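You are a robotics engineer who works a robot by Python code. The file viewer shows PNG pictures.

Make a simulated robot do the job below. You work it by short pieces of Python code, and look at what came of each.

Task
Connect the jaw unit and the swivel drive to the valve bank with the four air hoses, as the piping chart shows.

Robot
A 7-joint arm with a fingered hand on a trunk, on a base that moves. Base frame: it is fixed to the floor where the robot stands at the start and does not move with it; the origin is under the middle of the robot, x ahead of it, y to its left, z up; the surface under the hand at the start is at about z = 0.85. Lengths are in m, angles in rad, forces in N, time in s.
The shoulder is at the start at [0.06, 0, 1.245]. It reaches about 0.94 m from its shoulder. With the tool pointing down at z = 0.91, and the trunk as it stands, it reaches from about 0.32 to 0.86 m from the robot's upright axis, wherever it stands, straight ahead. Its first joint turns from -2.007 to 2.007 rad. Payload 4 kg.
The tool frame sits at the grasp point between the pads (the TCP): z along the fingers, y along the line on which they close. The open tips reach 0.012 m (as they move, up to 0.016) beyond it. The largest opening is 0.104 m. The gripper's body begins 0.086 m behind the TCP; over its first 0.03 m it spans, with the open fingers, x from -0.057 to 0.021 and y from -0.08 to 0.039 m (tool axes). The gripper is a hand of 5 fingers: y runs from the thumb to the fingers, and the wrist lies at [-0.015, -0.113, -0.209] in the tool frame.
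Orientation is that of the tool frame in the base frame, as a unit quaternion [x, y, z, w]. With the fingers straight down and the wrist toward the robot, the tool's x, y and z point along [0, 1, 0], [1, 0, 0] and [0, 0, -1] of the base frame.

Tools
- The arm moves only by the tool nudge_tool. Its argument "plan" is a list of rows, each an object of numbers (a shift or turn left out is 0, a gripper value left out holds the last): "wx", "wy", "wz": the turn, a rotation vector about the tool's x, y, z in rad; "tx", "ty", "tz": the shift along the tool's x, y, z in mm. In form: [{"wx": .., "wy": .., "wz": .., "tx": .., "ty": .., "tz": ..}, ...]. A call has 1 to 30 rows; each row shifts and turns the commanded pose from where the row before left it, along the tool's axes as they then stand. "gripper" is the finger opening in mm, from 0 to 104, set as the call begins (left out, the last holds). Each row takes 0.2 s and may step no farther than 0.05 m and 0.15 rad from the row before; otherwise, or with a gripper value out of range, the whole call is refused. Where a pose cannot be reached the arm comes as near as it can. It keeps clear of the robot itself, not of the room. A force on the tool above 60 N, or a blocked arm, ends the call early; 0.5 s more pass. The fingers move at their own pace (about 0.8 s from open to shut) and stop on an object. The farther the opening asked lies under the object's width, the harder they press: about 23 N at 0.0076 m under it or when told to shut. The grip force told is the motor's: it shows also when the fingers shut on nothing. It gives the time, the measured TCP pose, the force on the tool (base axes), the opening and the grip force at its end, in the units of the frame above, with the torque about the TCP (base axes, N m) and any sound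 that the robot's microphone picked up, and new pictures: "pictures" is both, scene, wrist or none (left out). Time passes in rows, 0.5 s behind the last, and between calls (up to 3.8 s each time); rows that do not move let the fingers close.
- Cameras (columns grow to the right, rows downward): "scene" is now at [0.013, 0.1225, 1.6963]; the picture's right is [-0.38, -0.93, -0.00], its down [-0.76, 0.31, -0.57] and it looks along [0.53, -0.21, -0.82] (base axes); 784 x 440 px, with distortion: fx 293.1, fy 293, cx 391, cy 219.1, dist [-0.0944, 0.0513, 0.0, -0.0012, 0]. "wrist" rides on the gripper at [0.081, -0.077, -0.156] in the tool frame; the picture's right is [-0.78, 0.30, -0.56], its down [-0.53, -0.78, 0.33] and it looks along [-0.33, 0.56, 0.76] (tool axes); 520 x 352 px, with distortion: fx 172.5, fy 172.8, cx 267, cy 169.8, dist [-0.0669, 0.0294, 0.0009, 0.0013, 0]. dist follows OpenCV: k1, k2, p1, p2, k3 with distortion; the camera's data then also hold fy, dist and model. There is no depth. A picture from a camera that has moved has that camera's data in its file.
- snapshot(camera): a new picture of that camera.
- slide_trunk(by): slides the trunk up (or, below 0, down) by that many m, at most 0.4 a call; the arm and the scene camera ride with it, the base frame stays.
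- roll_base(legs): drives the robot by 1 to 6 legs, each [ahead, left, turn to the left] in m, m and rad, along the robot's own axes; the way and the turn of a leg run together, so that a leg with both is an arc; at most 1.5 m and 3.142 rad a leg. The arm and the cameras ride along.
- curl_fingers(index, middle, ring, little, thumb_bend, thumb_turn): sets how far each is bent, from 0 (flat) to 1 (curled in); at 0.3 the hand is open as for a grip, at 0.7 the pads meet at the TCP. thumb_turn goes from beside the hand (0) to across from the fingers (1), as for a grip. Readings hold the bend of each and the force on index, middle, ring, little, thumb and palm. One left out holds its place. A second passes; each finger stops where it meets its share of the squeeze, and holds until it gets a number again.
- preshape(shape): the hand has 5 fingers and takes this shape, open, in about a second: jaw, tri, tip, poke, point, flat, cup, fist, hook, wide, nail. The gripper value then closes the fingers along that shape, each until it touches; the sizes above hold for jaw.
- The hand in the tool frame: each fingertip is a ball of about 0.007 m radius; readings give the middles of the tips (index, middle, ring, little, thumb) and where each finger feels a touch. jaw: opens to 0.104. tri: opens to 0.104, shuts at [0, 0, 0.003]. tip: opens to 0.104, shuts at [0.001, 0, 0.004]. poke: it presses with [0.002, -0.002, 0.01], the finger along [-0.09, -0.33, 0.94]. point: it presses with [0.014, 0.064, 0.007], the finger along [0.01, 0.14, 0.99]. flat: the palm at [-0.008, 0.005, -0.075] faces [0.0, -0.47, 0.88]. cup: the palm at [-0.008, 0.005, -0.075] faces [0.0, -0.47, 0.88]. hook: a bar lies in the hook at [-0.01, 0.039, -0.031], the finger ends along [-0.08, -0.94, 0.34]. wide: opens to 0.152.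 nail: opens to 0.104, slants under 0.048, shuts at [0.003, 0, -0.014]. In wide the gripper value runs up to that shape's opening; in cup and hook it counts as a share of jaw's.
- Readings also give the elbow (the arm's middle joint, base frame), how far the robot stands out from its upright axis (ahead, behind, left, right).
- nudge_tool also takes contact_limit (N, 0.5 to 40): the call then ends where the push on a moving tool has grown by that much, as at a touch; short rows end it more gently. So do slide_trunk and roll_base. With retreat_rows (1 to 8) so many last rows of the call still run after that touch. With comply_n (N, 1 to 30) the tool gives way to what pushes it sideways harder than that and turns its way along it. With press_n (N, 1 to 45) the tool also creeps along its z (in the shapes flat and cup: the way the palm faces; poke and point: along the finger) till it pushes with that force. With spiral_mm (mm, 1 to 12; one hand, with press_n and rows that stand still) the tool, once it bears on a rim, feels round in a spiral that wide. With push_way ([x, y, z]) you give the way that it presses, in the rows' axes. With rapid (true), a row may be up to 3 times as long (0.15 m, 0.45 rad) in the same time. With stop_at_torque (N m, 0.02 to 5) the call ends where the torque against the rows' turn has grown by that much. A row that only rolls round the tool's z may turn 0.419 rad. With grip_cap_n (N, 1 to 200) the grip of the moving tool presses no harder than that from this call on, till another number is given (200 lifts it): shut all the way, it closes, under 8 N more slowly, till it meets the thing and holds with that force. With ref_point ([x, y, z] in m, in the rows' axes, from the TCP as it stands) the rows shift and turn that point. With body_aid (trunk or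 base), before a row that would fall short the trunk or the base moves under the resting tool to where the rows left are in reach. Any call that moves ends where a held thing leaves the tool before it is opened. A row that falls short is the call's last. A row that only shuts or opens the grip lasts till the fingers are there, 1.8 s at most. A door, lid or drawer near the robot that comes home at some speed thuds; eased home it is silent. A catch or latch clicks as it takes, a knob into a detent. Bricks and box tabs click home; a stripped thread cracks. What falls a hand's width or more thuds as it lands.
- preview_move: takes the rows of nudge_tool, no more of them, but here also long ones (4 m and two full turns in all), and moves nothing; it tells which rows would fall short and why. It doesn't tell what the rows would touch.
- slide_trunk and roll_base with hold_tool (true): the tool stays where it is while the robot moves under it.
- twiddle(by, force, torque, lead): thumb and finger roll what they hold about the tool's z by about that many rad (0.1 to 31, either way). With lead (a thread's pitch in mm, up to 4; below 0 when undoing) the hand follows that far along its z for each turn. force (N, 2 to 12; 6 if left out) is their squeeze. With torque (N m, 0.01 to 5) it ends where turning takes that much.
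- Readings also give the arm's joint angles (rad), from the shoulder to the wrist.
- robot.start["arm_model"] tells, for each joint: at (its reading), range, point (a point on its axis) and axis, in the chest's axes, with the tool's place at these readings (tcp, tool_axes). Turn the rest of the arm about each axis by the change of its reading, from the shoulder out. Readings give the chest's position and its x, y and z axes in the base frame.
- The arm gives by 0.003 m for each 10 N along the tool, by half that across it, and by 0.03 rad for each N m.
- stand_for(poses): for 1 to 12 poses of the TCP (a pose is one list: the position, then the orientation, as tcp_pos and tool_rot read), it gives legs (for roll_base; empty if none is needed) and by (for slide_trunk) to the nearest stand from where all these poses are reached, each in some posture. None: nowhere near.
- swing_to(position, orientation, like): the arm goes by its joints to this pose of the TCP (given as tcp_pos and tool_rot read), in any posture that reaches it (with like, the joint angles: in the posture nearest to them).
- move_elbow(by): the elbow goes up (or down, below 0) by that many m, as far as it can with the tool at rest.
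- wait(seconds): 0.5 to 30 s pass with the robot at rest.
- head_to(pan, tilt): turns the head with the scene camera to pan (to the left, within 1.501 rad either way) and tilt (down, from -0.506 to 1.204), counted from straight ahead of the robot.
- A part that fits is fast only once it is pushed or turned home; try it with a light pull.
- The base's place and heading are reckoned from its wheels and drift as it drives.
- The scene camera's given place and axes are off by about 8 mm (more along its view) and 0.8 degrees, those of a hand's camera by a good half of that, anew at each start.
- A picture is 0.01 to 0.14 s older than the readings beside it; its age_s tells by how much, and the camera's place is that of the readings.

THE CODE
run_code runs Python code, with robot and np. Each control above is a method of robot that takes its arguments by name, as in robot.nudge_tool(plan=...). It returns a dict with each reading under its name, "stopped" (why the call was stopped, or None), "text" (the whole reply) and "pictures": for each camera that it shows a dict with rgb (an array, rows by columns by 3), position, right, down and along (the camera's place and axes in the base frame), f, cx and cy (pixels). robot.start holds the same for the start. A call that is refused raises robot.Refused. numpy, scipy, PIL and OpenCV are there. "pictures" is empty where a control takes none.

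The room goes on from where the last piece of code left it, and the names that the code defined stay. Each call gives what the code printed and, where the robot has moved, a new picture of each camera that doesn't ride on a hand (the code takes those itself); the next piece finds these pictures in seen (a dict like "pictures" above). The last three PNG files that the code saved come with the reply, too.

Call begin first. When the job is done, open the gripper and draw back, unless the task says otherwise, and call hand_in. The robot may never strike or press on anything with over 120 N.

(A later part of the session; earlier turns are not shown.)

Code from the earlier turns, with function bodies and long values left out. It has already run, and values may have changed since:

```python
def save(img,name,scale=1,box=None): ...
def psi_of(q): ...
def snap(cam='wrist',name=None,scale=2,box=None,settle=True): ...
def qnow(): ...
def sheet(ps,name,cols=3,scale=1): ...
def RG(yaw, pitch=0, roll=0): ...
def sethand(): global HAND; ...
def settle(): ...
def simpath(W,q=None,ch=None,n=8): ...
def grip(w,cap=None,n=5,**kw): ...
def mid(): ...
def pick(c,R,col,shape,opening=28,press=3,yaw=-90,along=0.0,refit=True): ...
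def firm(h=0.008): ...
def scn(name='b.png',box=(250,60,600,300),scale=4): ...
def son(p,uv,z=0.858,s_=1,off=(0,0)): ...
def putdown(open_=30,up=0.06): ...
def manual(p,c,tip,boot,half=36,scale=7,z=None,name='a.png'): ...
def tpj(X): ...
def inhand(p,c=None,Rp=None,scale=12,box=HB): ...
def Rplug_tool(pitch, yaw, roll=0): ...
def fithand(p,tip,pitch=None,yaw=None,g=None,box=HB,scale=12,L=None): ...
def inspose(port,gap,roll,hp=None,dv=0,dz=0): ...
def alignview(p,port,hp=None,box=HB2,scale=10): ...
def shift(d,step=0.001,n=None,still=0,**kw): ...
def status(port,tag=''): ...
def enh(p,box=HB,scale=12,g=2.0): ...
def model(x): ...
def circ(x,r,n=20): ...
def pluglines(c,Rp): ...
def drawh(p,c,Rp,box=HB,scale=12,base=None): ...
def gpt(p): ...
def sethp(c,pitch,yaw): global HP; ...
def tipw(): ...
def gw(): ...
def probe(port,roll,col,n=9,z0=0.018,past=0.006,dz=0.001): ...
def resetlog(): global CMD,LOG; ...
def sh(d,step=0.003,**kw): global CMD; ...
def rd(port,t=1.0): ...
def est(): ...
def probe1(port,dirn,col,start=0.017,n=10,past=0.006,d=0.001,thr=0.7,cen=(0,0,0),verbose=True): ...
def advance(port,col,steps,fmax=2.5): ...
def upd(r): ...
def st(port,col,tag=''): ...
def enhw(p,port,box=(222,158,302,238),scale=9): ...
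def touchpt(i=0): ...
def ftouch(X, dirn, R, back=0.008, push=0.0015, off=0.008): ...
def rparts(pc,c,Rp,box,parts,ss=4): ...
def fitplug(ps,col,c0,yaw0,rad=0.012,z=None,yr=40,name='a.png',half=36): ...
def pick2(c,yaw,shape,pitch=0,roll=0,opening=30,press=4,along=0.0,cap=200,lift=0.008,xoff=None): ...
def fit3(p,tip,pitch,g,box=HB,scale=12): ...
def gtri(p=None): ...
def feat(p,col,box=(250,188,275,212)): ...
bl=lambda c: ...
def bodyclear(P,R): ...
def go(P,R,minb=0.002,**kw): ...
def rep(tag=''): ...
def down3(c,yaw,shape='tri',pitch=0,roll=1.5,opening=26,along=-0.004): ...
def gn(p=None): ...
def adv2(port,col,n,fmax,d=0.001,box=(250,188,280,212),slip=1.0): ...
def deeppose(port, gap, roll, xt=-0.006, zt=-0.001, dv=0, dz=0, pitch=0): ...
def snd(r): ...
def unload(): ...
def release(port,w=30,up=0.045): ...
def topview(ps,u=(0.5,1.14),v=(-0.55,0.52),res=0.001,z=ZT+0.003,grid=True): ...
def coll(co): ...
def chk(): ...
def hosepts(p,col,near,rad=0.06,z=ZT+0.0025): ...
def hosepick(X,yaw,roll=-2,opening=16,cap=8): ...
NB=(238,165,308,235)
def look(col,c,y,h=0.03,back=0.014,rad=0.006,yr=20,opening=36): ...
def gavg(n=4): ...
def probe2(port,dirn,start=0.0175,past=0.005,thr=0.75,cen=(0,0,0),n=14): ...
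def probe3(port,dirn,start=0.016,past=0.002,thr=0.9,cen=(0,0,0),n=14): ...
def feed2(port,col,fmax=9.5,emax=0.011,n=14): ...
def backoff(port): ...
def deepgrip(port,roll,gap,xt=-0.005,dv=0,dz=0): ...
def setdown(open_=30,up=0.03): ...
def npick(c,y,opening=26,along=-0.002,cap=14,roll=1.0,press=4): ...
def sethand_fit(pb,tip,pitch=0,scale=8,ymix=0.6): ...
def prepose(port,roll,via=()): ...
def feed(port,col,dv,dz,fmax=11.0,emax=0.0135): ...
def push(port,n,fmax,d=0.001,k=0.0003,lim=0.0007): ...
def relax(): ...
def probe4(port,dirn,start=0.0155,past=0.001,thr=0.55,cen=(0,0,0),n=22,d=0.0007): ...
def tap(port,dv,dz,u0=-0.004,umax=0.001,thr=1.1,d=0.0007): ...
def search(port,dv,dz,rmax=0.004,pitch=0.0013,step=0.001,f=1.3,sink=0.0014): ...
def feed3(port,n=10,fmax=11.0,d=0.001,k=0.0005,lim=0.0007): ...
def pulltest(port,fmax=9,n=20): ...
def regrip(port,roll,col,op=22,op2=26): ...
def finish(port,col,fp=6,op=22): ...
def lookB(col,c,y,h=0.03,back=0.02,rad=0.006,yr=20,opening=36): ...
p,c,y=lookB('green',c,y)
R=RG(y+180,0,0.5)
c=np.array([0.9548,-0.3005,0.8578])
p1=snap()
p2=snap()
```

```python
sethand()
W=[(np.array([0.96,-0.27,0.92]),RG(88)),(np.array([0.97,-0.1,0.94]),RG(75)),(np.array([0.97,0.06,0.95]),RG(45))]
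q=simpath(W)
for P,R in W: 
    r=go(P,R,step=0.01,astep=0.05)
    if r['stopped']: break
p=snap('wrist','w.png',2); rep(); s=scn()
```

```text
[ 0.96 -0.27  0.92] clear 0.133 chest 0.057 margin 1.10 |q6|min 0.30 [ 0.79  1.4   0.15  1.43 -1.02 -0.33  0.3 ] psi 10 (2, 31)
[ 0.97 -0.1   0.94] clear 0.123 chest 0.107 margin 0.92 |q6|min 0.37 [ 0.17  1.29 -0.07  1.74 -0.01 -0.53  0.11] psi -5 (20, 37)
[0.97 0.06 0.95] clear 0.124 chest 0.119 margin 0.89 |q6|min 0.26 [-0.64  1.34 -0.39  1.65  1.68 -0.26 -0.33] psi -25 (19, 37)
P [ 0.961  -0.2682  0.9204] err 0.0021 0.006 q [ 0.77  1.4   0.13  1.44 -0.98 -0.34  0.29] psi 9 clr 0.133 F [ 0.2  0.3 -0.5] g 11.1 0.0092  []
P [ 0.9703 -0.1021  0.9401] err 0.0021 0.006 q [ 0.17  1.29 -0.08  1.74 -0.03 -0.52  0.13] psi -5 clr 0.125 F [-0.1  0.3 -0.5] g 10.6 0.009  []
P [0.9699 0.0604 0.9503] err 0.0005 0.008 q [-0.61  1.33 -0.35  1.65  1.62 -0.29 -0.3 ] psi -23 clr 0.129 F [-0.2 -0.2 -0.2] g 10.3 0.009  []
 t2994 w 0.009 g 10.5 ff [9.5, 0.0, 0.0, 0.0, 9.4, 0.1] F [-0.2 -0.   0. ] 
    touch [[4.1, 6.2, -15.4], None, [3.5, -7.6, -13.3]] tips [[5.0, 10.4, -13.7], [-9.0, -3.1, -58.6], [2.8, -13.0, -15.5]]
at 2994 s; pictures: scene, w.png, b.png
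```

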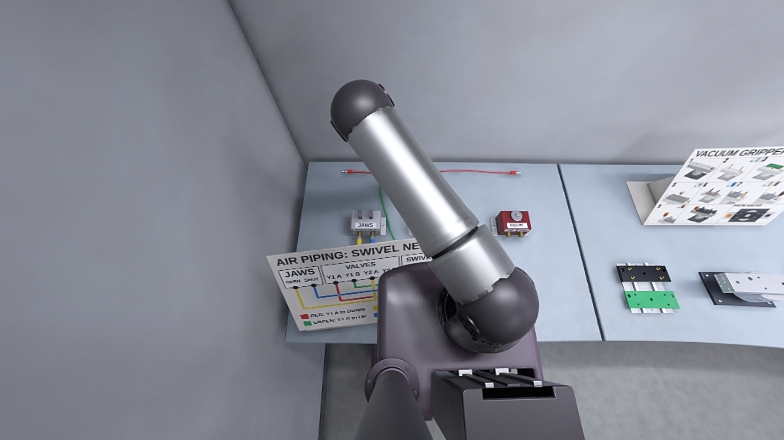

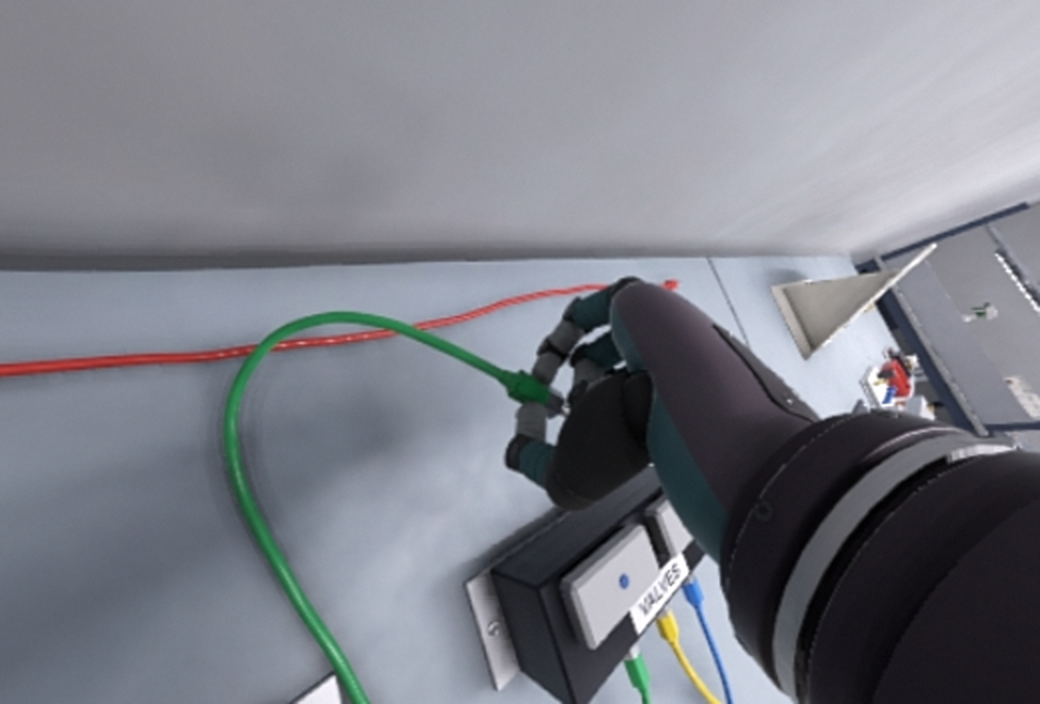

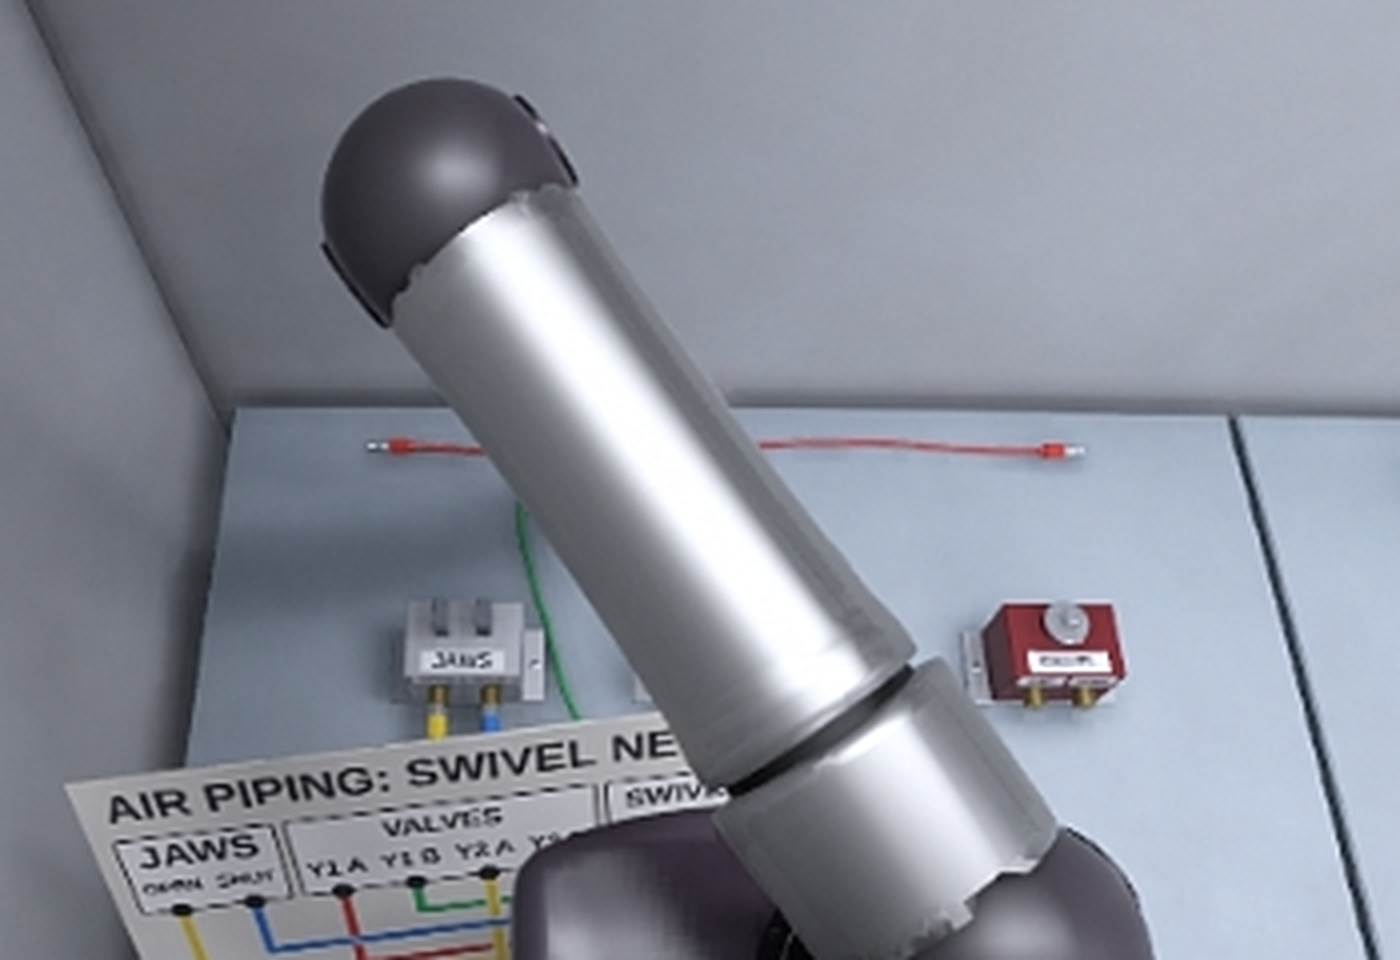

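```python
r=upd(robot.move_elbow(by=0.03)); print(r['stopped'],np.degrees(psi_of(qnow())),qnow().round(2)); rep()
W=[(np.array([0.93,0.12,0.955]),RG(20)),(np.array([0.86,0.13,0.955]),RG(0,0,5)),(np.array([0.77,0.11,0.95]),RG(0,0,10)),(np.array([0.765,0.0,0.95]),RG(-15,0,10)),(np.array([0.75,-0.2,0.95]),RG(-15,0,10)),(np.array([0.70,-0.33,0.93]),RG(20,0,0)),(np.array([0.64,-0.45,0.90]),RG(60,0,0)),(np.array([0.71,-0.28,0.89]),RG(80,0,0)),(np.array([0.71,-0.28,0.843]),RG(80,0,0))]
q=simpath(W)
```

```text
None -6.073358760414422 [-0.39  1.28 -0.09  1.65  1.44 -0.51 -0.32]
 t2995 w 0.009 g 11.1 ff [9.5, 0.0, 0.0, 0.0, 9.3, 0.0] F [ 0.4 -0.1 -0.2] 
    touch [[4.1, 6.9, -14.8], None, [3.3, -7.8, -14.6]] tips [[5.0, 10.4, -13.7], [-9.0, -3.1, -58.6], [2.8, -13.0, -15.5]]
[0.93  0.12  0.955] clear 0.123 chest 0.139 margin 0.89 |q6|min 0.54 [-0.42  1.3   0.11  1.53  1.97 -0.83 -0.41] psi 7 (20, 24)
[0.86  0.13  0.955] clear 0.127 chest 0.139 margin 0.71 |q6|min 0.83 [-0.4   1.26  0.19  1.64  2.16 -0.83 -0.19] psi 12 (30, 24)
[0.77 0.11 0.95] clear 0.044 chest 0.121 margin 0.71 |q6|min 0.55 [-0.49  1.21  0.1   1.95  2.   -0.55  0.13] psi 7 (30, 24)
[0.765 0.    0.95 ] clear 0.046 chest 0.122 margin 0.62 |q6|min 0.38 [-0.31  1.22 -0.05  2.04  1.96 -0.38  0.19] psi -4 (23, 24)
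[ 0.75 -0.2   0.95] clear 0.036 chest 0.088 margin 0.58 |q6|min 0.04 [-0.43  1.62 -0.8   2.03  1.94  0.46  0.14] psi -66 (19, 24)
[ 0.7  -0.33  0.93] clear -0.036 chest -0.004 margin 0.00 |q6|min 0.52 [-0.45  2.34 -1.04  1.98  2.86  0.98 -0.68] psi -121 (7, 9)
[ 0.64 -0.45  0.9 ] clear -0.051 chest -0.045 margin -0.50 |q6|min 1.06 [ 0.5   2.71 -1.83  1.53  3.35  1.46 -1.3 ] psi -150 (9, 0)
[ 0.71 -0.28  0.89] clear -0.046 chest -0.039 margin -0.74 |q6|min 1.43 [-0.58  2.76 -1.03  1.84  3.45  1.52 -1.4 ] psi -153 (9, 9)
[ 0.71  -0.28   0.843] clear -0.047 chest -0.039 margin -0.61 |q6|min 1.41 [-0.58  2.76 -0.99  1.71  3.47  1.41 -1.48] psi -151 (9, 9)
at 2995 s; pictures: scene
```

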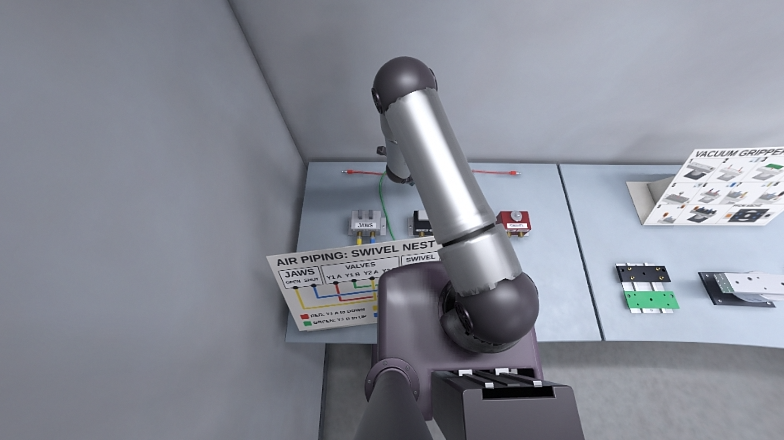

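```python
for P,R in W[:2]: r=go(P,R,step=0.01,astep=0.05)
for k in range(4):
    if np.degrees(psi_of(qnow()))>26: break
    r=upd(robot.move_elbow(by=-0.02)); print(r['stopped'],np.degrees(psi_of(qnow())))
rep()
W=[(np.array([0.77,0.11,0.95]),RG(0,0,10)),(np.array([0.765,0.0,0.95]),RG(-10,0,5)),(np.array([0.75,-0.2,0.95]),RG(-10,0,5)),(np.array([0.70,-0.33,0.93]),RG(20,0,0)),(np.array([0.64,-0.45,0.90]),RG(60,0,0)),(np.array([0.71,-0.28,0.89]),RG(80,0,0)),(np.array([0.71,-0.28,0.843]),RG(80,0,0))]
q=simpath(W); p=snap('wrist','w.png',2)
```

```text
P [0.9287 0.1201 0.9553] err 0.0014 0.003 q [-0.41  1.3   0.12  1.54  1.95 -0.84 -0.4 ] psi 8 clr 0.125 F [ 0.4 -0.2 -0.2] g 10.9 0.008  []
P [0.8603 0.1293 0.9564] err 0.0016 0.007 q [-0.38  1.25  0.2   1.65  2.15 -0.84 -0.19] psi 12 clr 0.133 F [-0.8  0.9 -0.6] g 11.2 0.0073  []
None 26.738381911023033
 t3000 w 0.0073 g 10.7 ff [9.7, 0.0, 0.0, 0.0, 9.8, 0.0] F [-0.1 -0.   0.2] 
    touch [[3.6, 6.0, -13.5], None, [3.2, -7.9, -14.2]] tips [[4.0, 10.0, -13.4], [-9.0, -3.1, -58.6], [3.2, -12.8, -14.3]]
[0.77 0.11 0.95] clear 0.044 chest 0.121 margin 0.71 |q6|min 0.80 [-0.22  1.27  0.37  1.95  1.72 -0.8   0.24] psi 25 (30, 24)
[0.765 0.    0.95 ] clear 0.046 chest 0.122 margin 0.64 |q6|min 0.74 [-0.07  1.26  0.23  2.01  1.68 -0.74  0.28] psi 16 (23, 24)
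[ 0.75 -0.2   0.95] clear 0.034 chest 0.117 margin 0.58 |q6|min 0.49 [ 0.27  1.25 -0.11  2.04  1.15 -0.49  0.33] psi -8 (23, 24)
[ 0.7  -0.33  0.93] clear 0.107 chest 0.062 margin 0.60 |q6|min 0.52 [ 0.71  1.37 -0.24  1.98  0.12 -0.77  0.43] psi -18 (23, 9)
[ 0.64 -0.45  0.9 ] clear 0.215 chest 0.072 margin 0.70 |q6|min 0.79 [ 1.13  1.5  -0.4   1.53 -1.   -0.86  0.54] psi -29 (1, 9)
[ 0.71 -0.28  0.89] clear 0.173 chest 0.075 margin 0.82 |q6|min 0.88 [ 0.87  1.5  -0.3   1.84 -0.82 -0.99  0.11] psi -25 (24, 9)
[ 0.71  -0.28   0.843] clear 0.173 chest 0.048 margin 0.83 |q6|min 0.98 [ 0.89  1.63 -0.28  1.71 -0.79 -0.98  0.1 ] psi -25 (24, 9)
at 3001 s; pictures: scene, w.png
```

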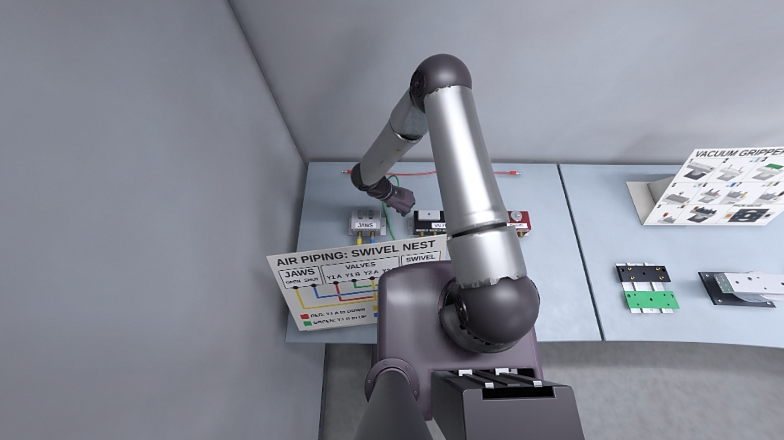

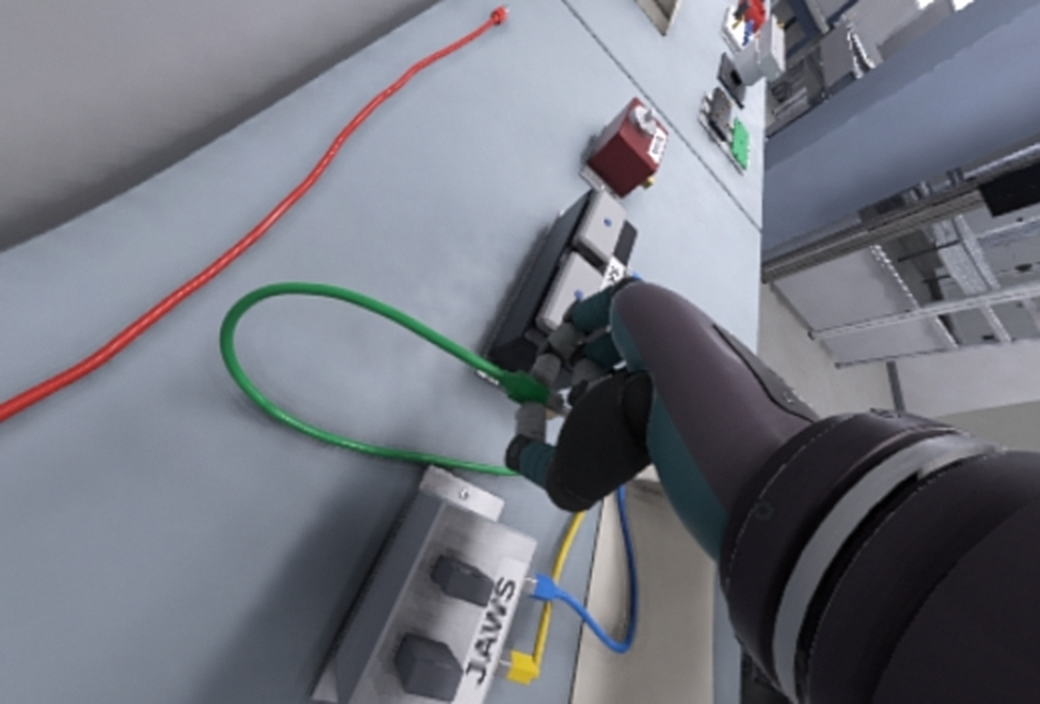

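```python
for P,R in W[:2]:
    r=go(P,R,step=0.008,astep=0.05)
    if r['stopped']: break
p1=snap(); rep()
r=go(np.array([0.755,-0.12,0.95]),RG(-10,0,5),step=0.008,astep=0.05); p2=snap(); rep()
sheet([p1,p2],'w.png',2,2); s=scn()
```

```text
P [0.7702 0.1111 0.95  ] err 0.0011 0.007 q [-0.22  1.27  0.37  1.95  1.72 -0.8   0.26] psi 25 clr 0.043 F [ 0.2  0.2 -0.4] g 10.9 0.0072  []
P [ 0.7658 -0.0012  0.9497] err 0.0015 0.008 q [-0.07  1.26  0.23  2.02  1.66 -0.74  0.3 ] psi 16 clr 0.045 F [0.5 0.1 0.6] g 11.4 0.0078  []
 t3007 w 0.0078 g 11.6 ff [9.5, 0.0, 0.0, 0.0, 9.5, 0.0] F [ 0.2 -0.1  0.2] 
    touch [[2.7, 5.1, -14.1], None, [3.5, -9.2, -14.6]] tips [[4.3, 10.1, -14.1], [-9.0, -3.1, -58.6], [4.1, -14.0, -14.0]]
P [ 0.7537 -0.1202  0.9486] err 0.0019 0.008 q [ 0.12  1.25  0.02  2.08  1.36 -0.59  0.34] psi 1 clr 0.042 F [-1.1  0.7  0.2] g 11.1 0.0081  []
 t3012 w 0.0081 g 10.8 ff [10.4, 0.1, 0.0, 0.0, 10.4, 0.0] F [-0.2  0.3  0. ] 
    touch [[3.2, 5.1, -13.9], None, [3.1, -9.5, -13.8]] tips [[4.3, 10.1, -14.1], [-9.0, -3.1, -58.6], [3.1, -13.8, -14.4]]
at 3012 s; pictures: scene, b.png
```

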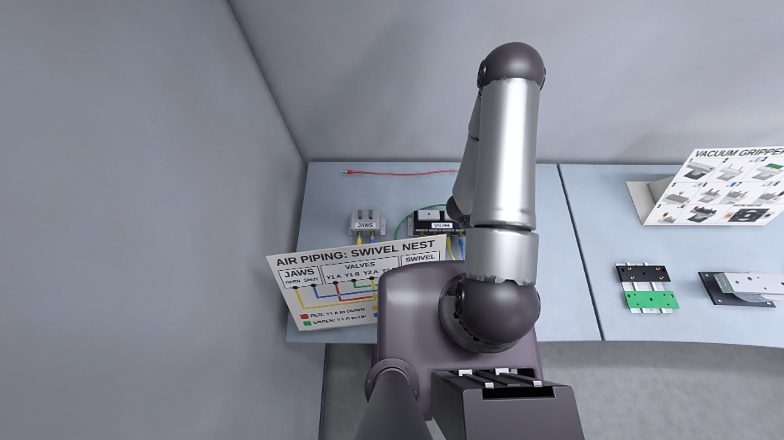

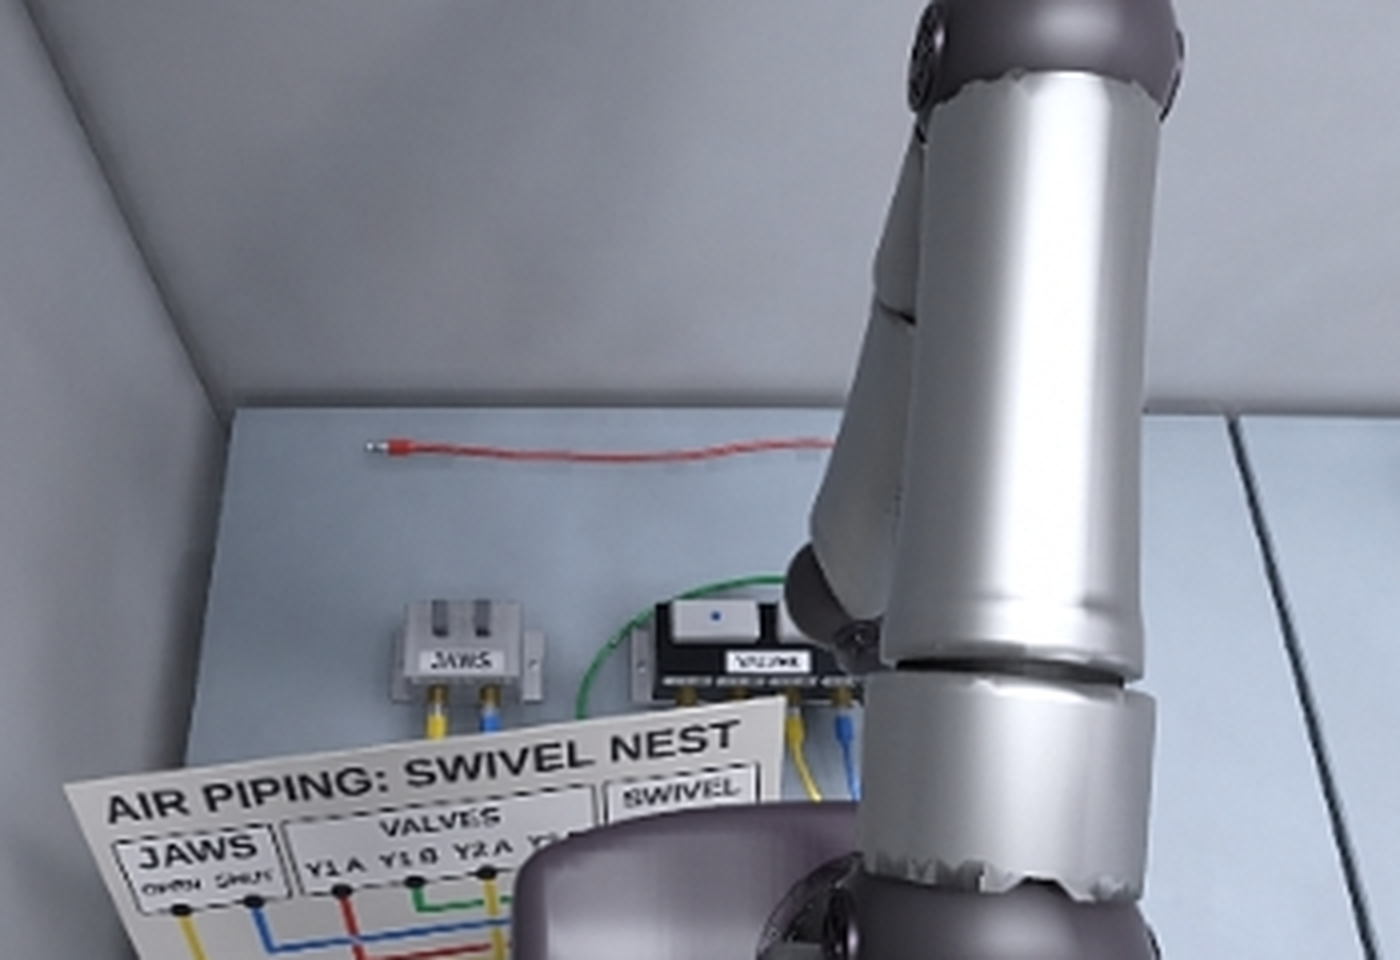

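View /workdir/runs/start0/w.png

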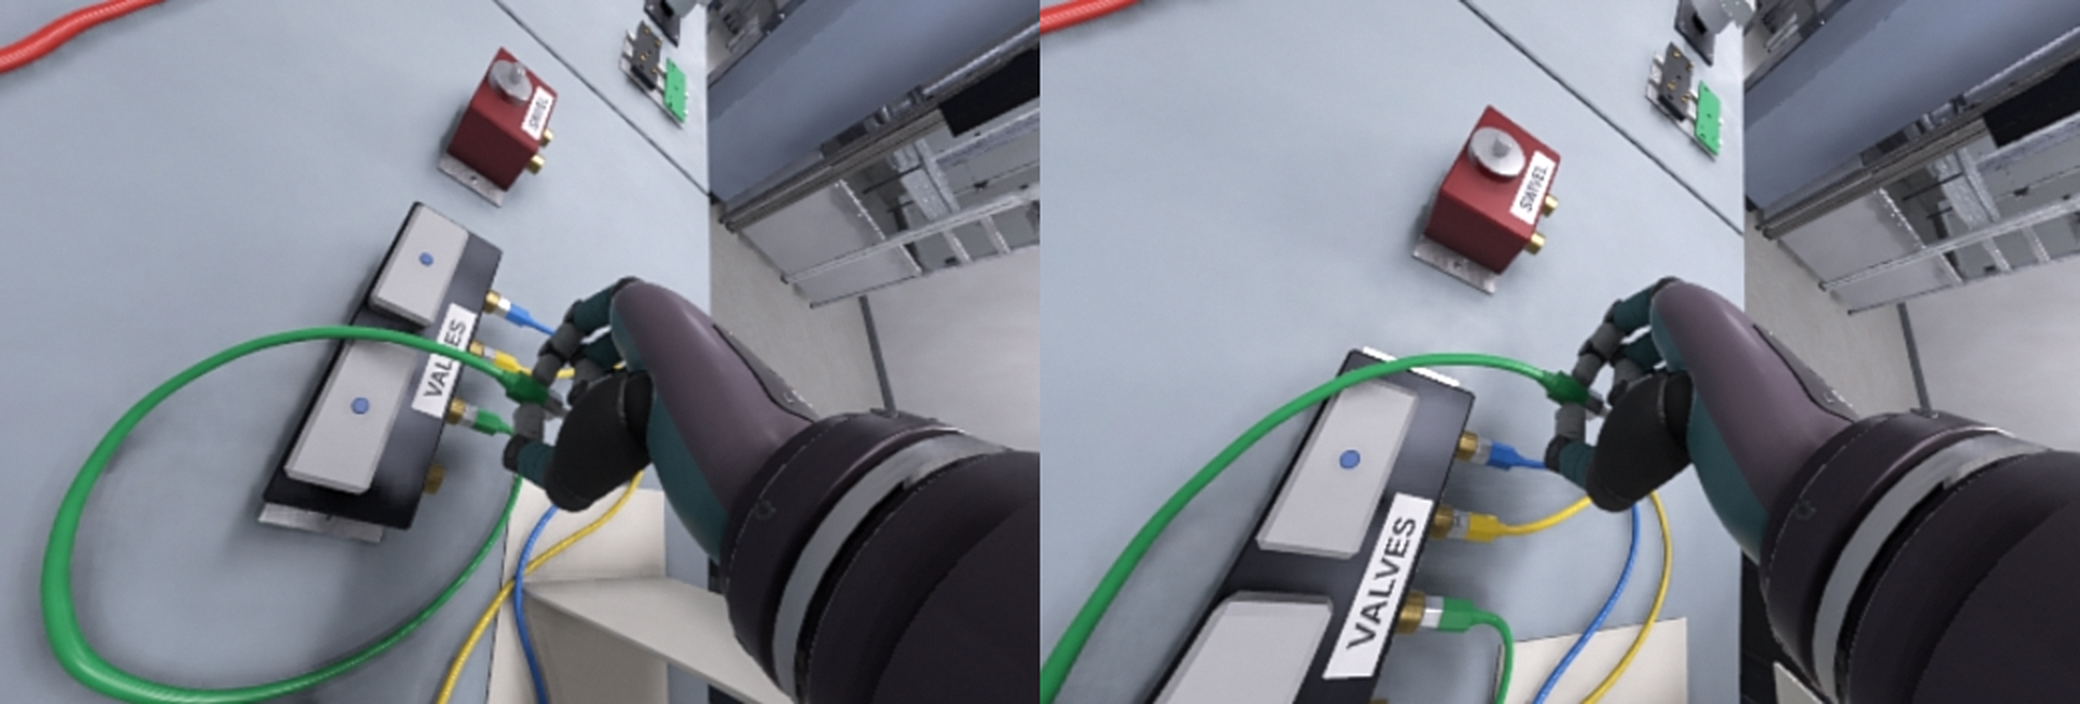

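```python
W=[(np.array([0.77,-0.12,1.04]),RG(-5,0,5)),(np.array([0.77,-0.18,1.12]),RG(10,0,0)),(np.array([0.73,-0.28,1.13]),RG(45,0,0)),(np.array([0.68,-0.38,1.08]),RG(65,0,0)),(np.array([0.64,-0.46,0.93]),RG(70,0,0)),(np.array([0.71,-0.28,0.89]),RG(80,0,0))]
q=simpath(W)
```

```text
[ 0.77 -0.12  1.04] clear 0.039 chest 0.120 margin 0.43 |q6|min 0.57 [ 0.12  0.94  0.01  2.22  1.52 -0.57  0.04] psi 1 (23, 24)
[ 0.77 -0.18  1.12] clear 0.067 chest 0.100 margin 0.29 |q6|min 0.53 [ 0.19  0.67 -0.12  2.36  1.25 -0.53 -0.14] psi -4 (23, 24)
[ 0.73 -0.28  1.13] clear 0.128 chest 0.034 margin 0.24 |q6|min 0.49 [ 0.97  0.63  0.01  2.36 -0.22 -0.49  0.05] psi 0 (24, 37)
[ 0.68 -0.38  1.08] clear 0.192 chest 0.046 margin 0.33 |q6|min 0.35 [ 1.58  0.89  0.26  2.01 -1.25 -0.35  0.29] psi 12 (0, 37)
[ 0.64 -0.46  0.93] clear 0.228 chest 0.112 margin 0.34 |q6|min 0.36 [ 1.6   1.37  0.14  1.5  -1.65 -0.47  0.48] psi 9 (0, 0)
[ 0.71 -0.28  0.89] clear 0.173 chest 0.093 margin 0.32 |q6|min 0.39 [ 1.43  1.46  0.19  1.84 -0.87 -0.56 -0.41] psi 16 (24, 31)
at 3012 s; pictures: none, as the robot has not moved
```

```python
for P,R in W[:2]:
    r=go(P,R,step=0.008,astep=0.05)
    if r['stopped']: break
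p=snap('wrist','w.png',2); rep(); s=scn()
```

```text
P [ 0.7683 -0.1192  1.0414] err 0.0023 0.005 q [ 0.12  0.94  0.01  2.23  1.51 -0.56  0.06] psi 1 clr 0.061 F [ 0.1 -0.5  0.1] g 10.8 0.0076  []
P [ 0.772  -0.181   1.1193] err 0.0023 0.007 q [ 0.18  0.67 -0.12  2.35  1.27 -0.53 -0.15] psi -4 clr 0.121 F [-0.5 -0.7 -0.5] g 10.8 0.0075  []
 t3018 w 0.0075 g 10.5 ff [9.9, 0.0, 0.1, 0.0, 10.0, 0.0] F [-0.   0.  -0.2] 
    touch [[4.5, 6.6, -14.5], None, [3.5, -8.5, -14.0]] tips [[3.7, 9.9, -12.6], [-9.0, -3.1, -58.6], [4.3, -13.5, -15.3]]
at 3018 s; pictures: scene, w.png, b.png
```

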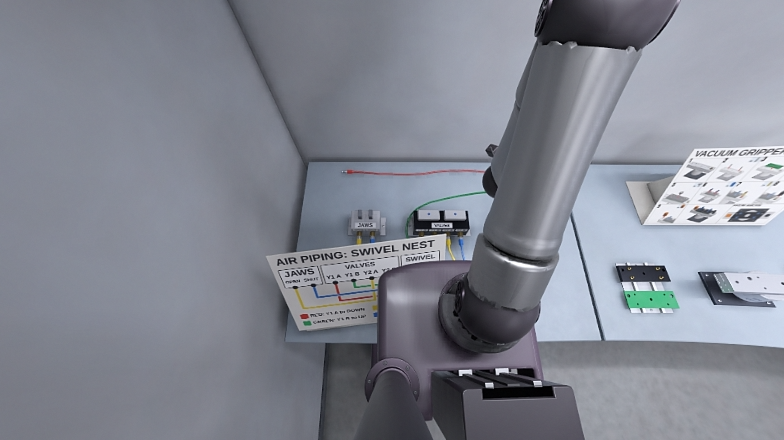

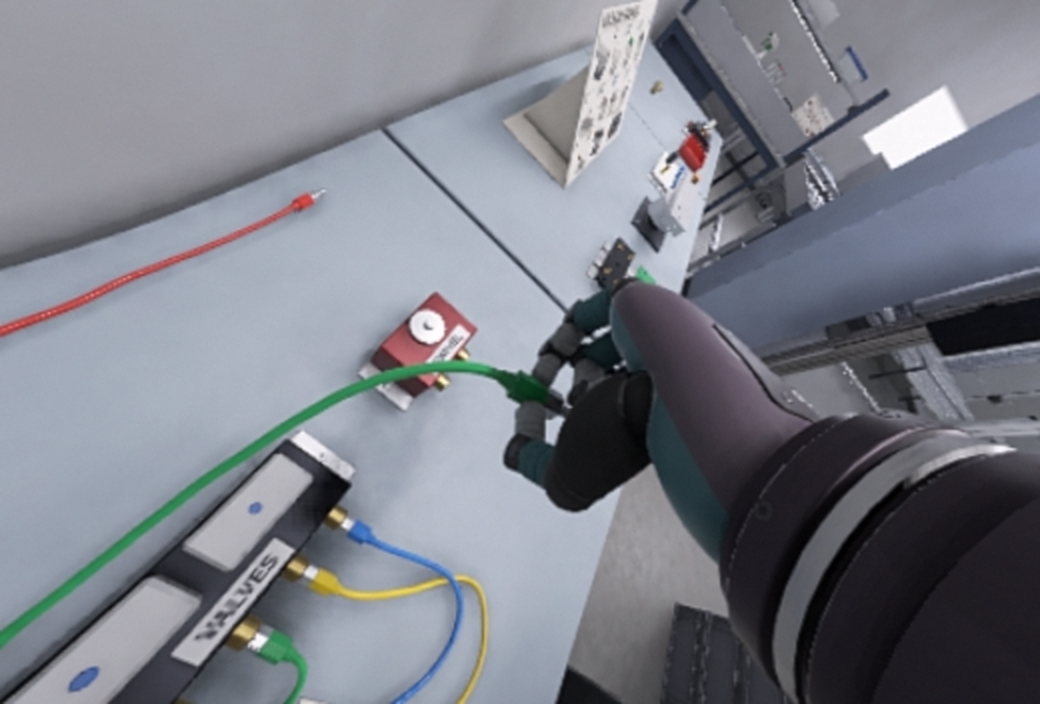

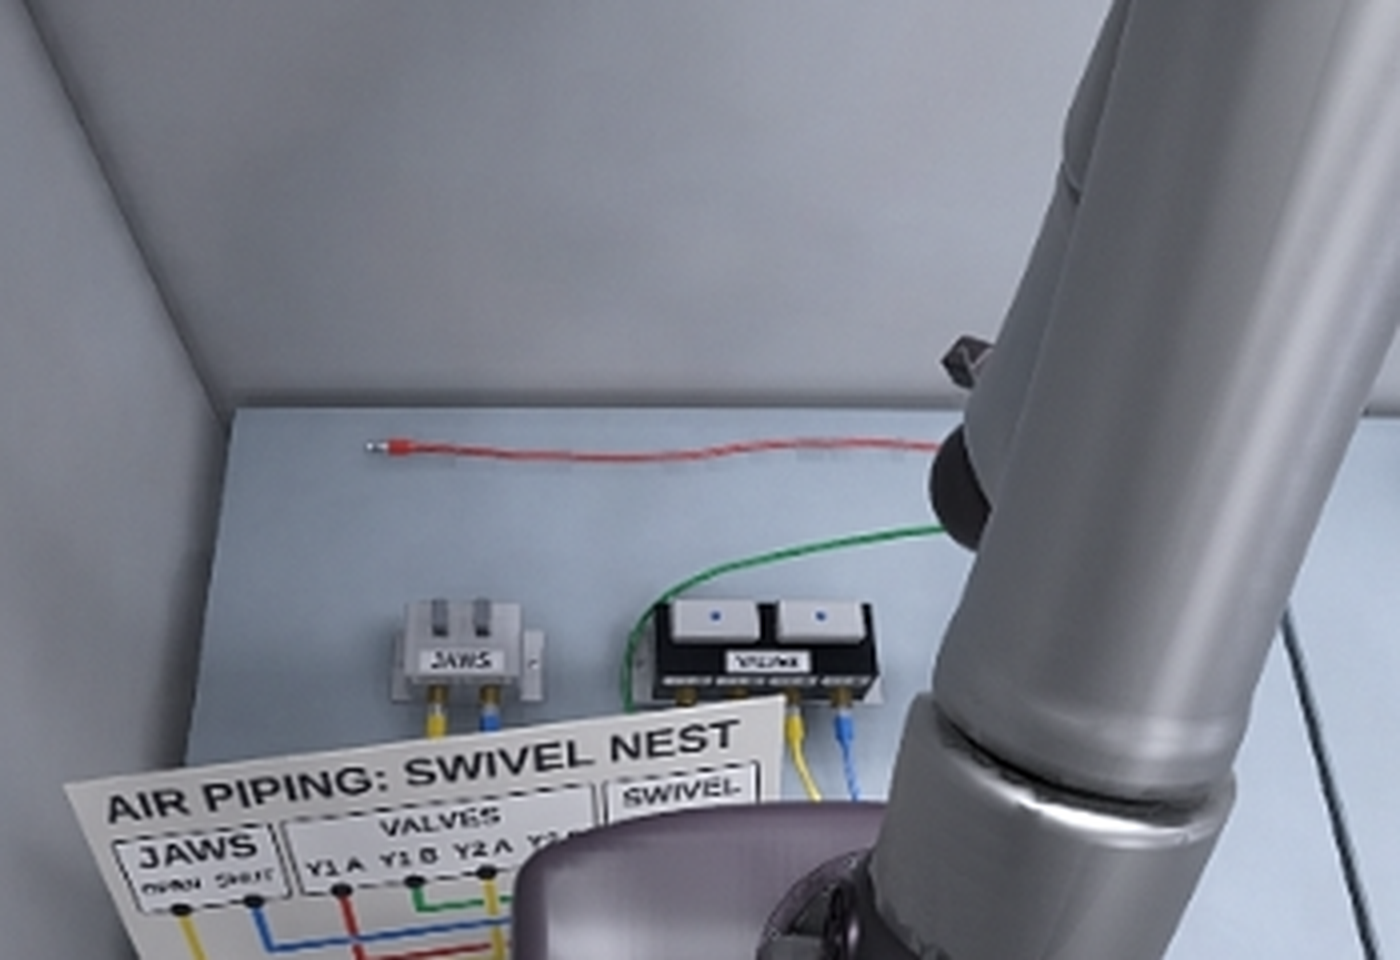

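```python
W=[(np.array([0.75,-0.27,1.14]),RG(30,0,0)),(np.array([0.70,-0.35,1.12]),RG(50,0,0))]
q=simpath(W); ps=[]
for P,R in W:
    r=go(P,R,step=0.005,astep=0.03,contact_limit=2.5); ps.append(snap()); rep()
    if r['stopped']: break
save(ps[-1]['rgb'],'w.png',2); s=scn()
```

```text
[ 0.75 -0.27  1.14] clear 0.128 chest 0.058 margin 0.27 |q6|min 0.44 [ 0.69  0.59 -0.08  2.35  0.33 -0.44 -0.03] psi -3 (24, 24)
[ 0.7  -0.35  1.12] clear 0.202 chest 0.052 margin 0.31 |q6|min 0.37 [ 1.38  0.71  0.19  2.19 -0.59 -0.37  0.05] psi 7 (0, 37)
P [ 0.7495 -0.2708  1.1399] err 0.0009 0.004 q [ 0.7   0.59 -0.08  2.36  0.32 -0.45 -0.03] psi -3 clr 0.199 F [ 0.4  1.2 -0.1] g 11.7 0.0075  []
 t3023 w 0.0075 g 10.9 ff [9.8, 0.0, 0.1, 0.1, 10.3, 0.0] F [ 0.2  0.9 -0.6] 
    touch [[4.0, 5.9, -14.3], None, [3.2, -8.5, -13.8]] tips [[3.7, 9.9, -12.6], [-9.0, -3.1, -58.6], [3.0, -13.3, -15.3]]
t 3025.4 P [ 0.735  -0.2952  1.1319] x [0.81 0.59 0.  ] z [ 0. -0. -1.] F [-0.2  0.9 -0.9] w 0.0071 g 10.3 stop stopped in row 8: the force on the tool changed by as much as was asked; the commanded pose now lies on the row's line, as far along as the tool got
   q [0.911, 0.621, -0.007, 2.334, 0.021, -0.459, 0.007] elbow [ 0.613 -0.16   1.686] ff [10.2, 0.0, 0.1, 0.0, 10.8, 0.0] {'touch': [[0.0033, 0.0055, -0.0139], None, None, None, [0.003, -0.0083, -0.0136]], "joints allow a turn about the tool's z of": [0.698, -0.698], 'stopped in row 8': "the force on the tool changed by as much as was asked; the commanded pose now lies on the row's line, as far along as the tool got"}
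P [ 0.735  -0.2952  1.1319] err 0.0661 0.238 q [ 0.91  0.62 -0.01  2.33  0.02 -0.46  0.01] psi -0 clr 0.204 F [-0.2  0.9 -0.9] g 10.3 0.0071 stopped in row 8: the force on the tool changed by as much as was asked; the commanded pose now lies on the row's line, as far along as the tool got ['stopped in row 8']
 t3026 w 0.0071 g 11.3 ff [10.2, 0.0, 0.1, 0.1, 10.9, 0.1] F [ 0.6  1.9 -1.2] 
    touch [[3.7, 5.8, -14.0], None, [3.1, -9.1, -14.0]] tips [[3.7, 10.4, -14.5], [-9.0, -3.1, -58.6], [1.5, -13.7, -15.1]]
at 3026 s; pictures: scene, w.png, b.png
```

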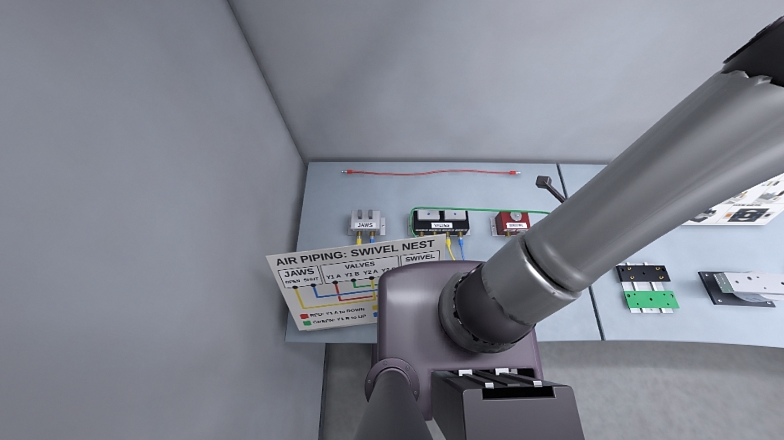

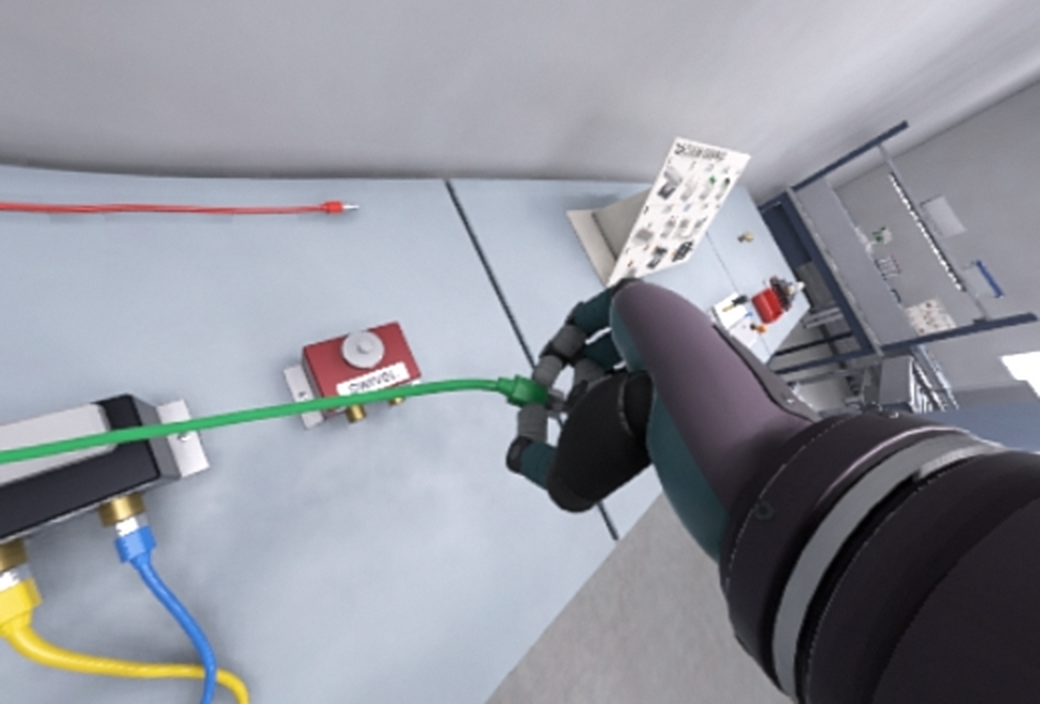

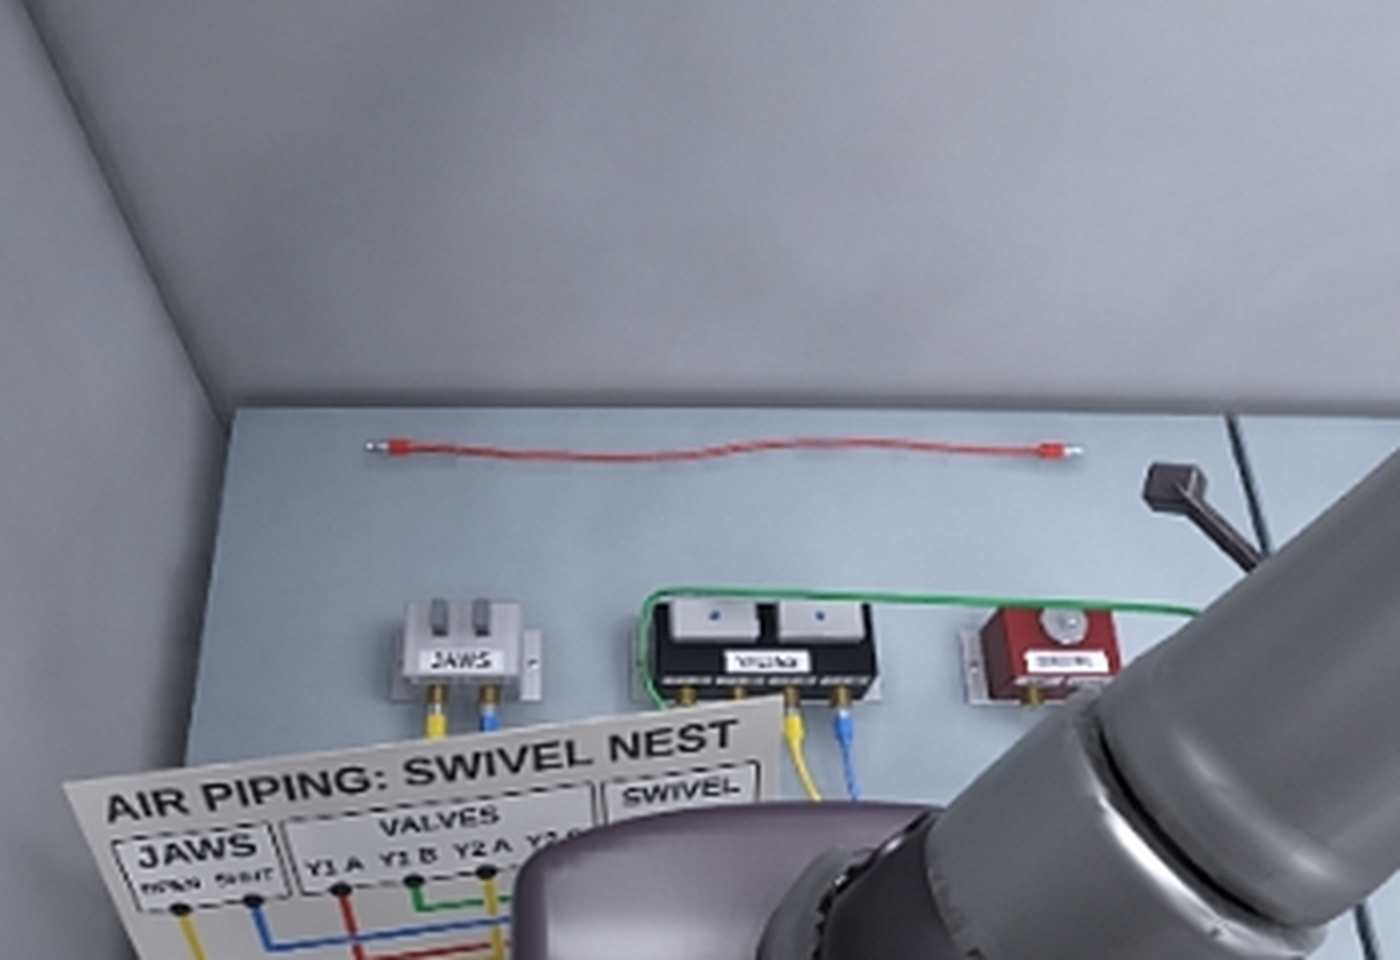

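```python
r=go(np.array([0.77,-0.20,1.13]),RG(30,0,0),step=0.008,astep=0.05); settle(); rep()
for yw,ro,z in [(60,20,1.15),(80,30,1.15),(45,10,1.15)]:
    print(yw,ro,z)
    q=simpath([(np.array([0.82,-0.05,z]),RG(45,0,10)),(np.array([0.81,0.15,z]),RG(yw,0,ro)),(np.array([0.77,0.12,z]),RG(yw,0,ro)),(np.array([0.76,-0.1,z]),RG(yw,0,ro)),(np.array([0.72,-0.3,z-0.03]),RG(yw,0,ro/2)),(np.array([0.64,-0.46,0.93]),RG(70,0,0))])
```

```text
P [ 0.77   -0.1996  1.1283] err 0.0017 0.006 q [ 0.43  0.62 -0.06  2.42  0.61 -0.54 -0.04] psi -2 clr 0.145 F [0.3 0.6 0.2] g 10.7 0.0081  []
 t3030 w 0.0081 g 11.1 ff [10.4, 0.1, 0.0, 0.1, 10.3, 0.0] F [-0.1  0.2 -0.4] 
    touch [[3.7, 3.9, -14.4], None, [4.3, -8.6, -14.8]] tips [[4.6, 9.4, -13.3], [-9.0, -3.1, -58.6], [4.2, -12.9, -15.5]]
60 20 1.15
[ 0.82 -0.05  1.15] clear 0.114 chest 0.075 margin 0.23 |q6|min 0.23 [-0.16  0.5  -0.21  2.35  1.37 -0.23 -0.63] psi -6 (27, 24)
[0.81 0.15 1.15] clear 0.101 chest 0.137 margin 0.30 |q6|min 0.22 [-0.3   0.54  0.21  2.18  2.18 -0.44 -1.25] psi 6 (38, 24)
[0.77 0.12 1.15] clear 0.071 chest 0.119 margin 0.31 |q6|min 0.35 [-0.34  0.46  0.13  2.34  2.07 -0.35 -1.14] psi 3 (38, 24)
[ 0.76 -0.1   1.15] clear 0.053 chest 0.108 margin 0.20 |q6|min 0.03 [ 0.46  0.43  0.06  2.4   1.76 -0.06 -1.65] psi 1 (38, 31)
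[ 0.72 -0.3   1.12] clear 0.133 chest 0.071 margin 0.25 |q6|min 0.08 [ 0.58  0.74 -0.54  2.18  1.89  0.56 -2.19] psi -21 (24, 31)
[ 0.64 -0.46  0.93] clear 0.224 chest 0.081 margin 0.46 |q6|min 0.65 [ 1.08  1.47 -0.52  1.51  1.98  0.98 -2.54] psi -35 (1, 9)
80 30 1.15
[ 0.82 -0.05  1.15] clear 0.114 chest 0.075 margin 0.23 |q6|min 0.23 [-0.16  0.5  -0.21  2.35  1.37 -0.23 -0.63] psi -6 (27, 24)
[0.81 0.15 1.15] clear 0.104 chest 0.140 margin 0.31 |q6|min 0.19 [ 0.03  0.62  0.48  2.09  2.38 -0.5  -1.93] psi 16 (38, 24)
[0.77 0.12 1.15] clear 0.077 chest 0.152 margin 0.41 |q6|min 0.40 [ 0.07  0.54  0.46  2.25  2.35 -0.4  -1.9 ] psi 13 (38, 24)
[ 0.76 -0.1   1.15] clear 0.060 chest 0.141 margin 0.31 |q6|min 0.33 [ 0.91  0.56  0.56  2.26  2.38 -0.37 -2.69] psi 16 (38, 31)
[ 0.72 -0.3   1.12] clear 0.135 chest 0.095 margin -0.31 |q6|min 0.21 [ 1.67  0.83  0.71  2.08  2.26 -0.24 -3.31] psi 29 (24, 31)
[ 0.64 -0.46  0.93] clear 0.228 chest 0.036 margin -0.83 |q6|min 0.08 [ 2.14  1.66  0.86  1.51  2.04 -0.25 -3.83] psi 61 (0, 37)
45 10 1.15
[ 0.82 -0.05  1.15] clear 0.114 chest 0.075 margin 0.23 |q6|min 0.23 [-0.16  0.5  -0.21  2.35  1.37 -0.23 -0.63] psi -6 (27, 24)
[0.81 0.15 1.15] clear 0.094 chest 0.128 margin 0.30 |q6|min 0.26 [-0.53  0.56  0.11  2.19  2.07 -0.61 -0.76] psi 3 (28, 24)
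[0.77 0.12 1.15] clear 0.057 chest 0.092 margin 0.31 |q6|min 0.54 [-0.57  0.49  0.07  2.34  1.97 -0.54 -0.62] psi 2 (30, 24)
[ 0.76 -0.1   1.15] clear 0.049 chest 0.082 margin 0.12 |q6|min 0.27 [ 0.12  0.44 -0.17  2.51  0.65 -0.27 -0.13] psi -4 (38, 24)
[ 0.72 -0.3   1.12] clear 0.125 chest 0.044 margin 0.15 |q6|min 0.30 [ 1.1   0.65  0.08  2.27 -0.25 -0.33  0.01] psi 3 (24, 24)
[ 0.64 -0.46  0.93] clear 0.218 chest 0.076 margin 0.12 |q6|min 0.17 [ 1.75  1.4   0.33  1.51 -1.86 -0.32  0.55] psi 22 (0, 37)
at 3030 s; pictures: scene
```

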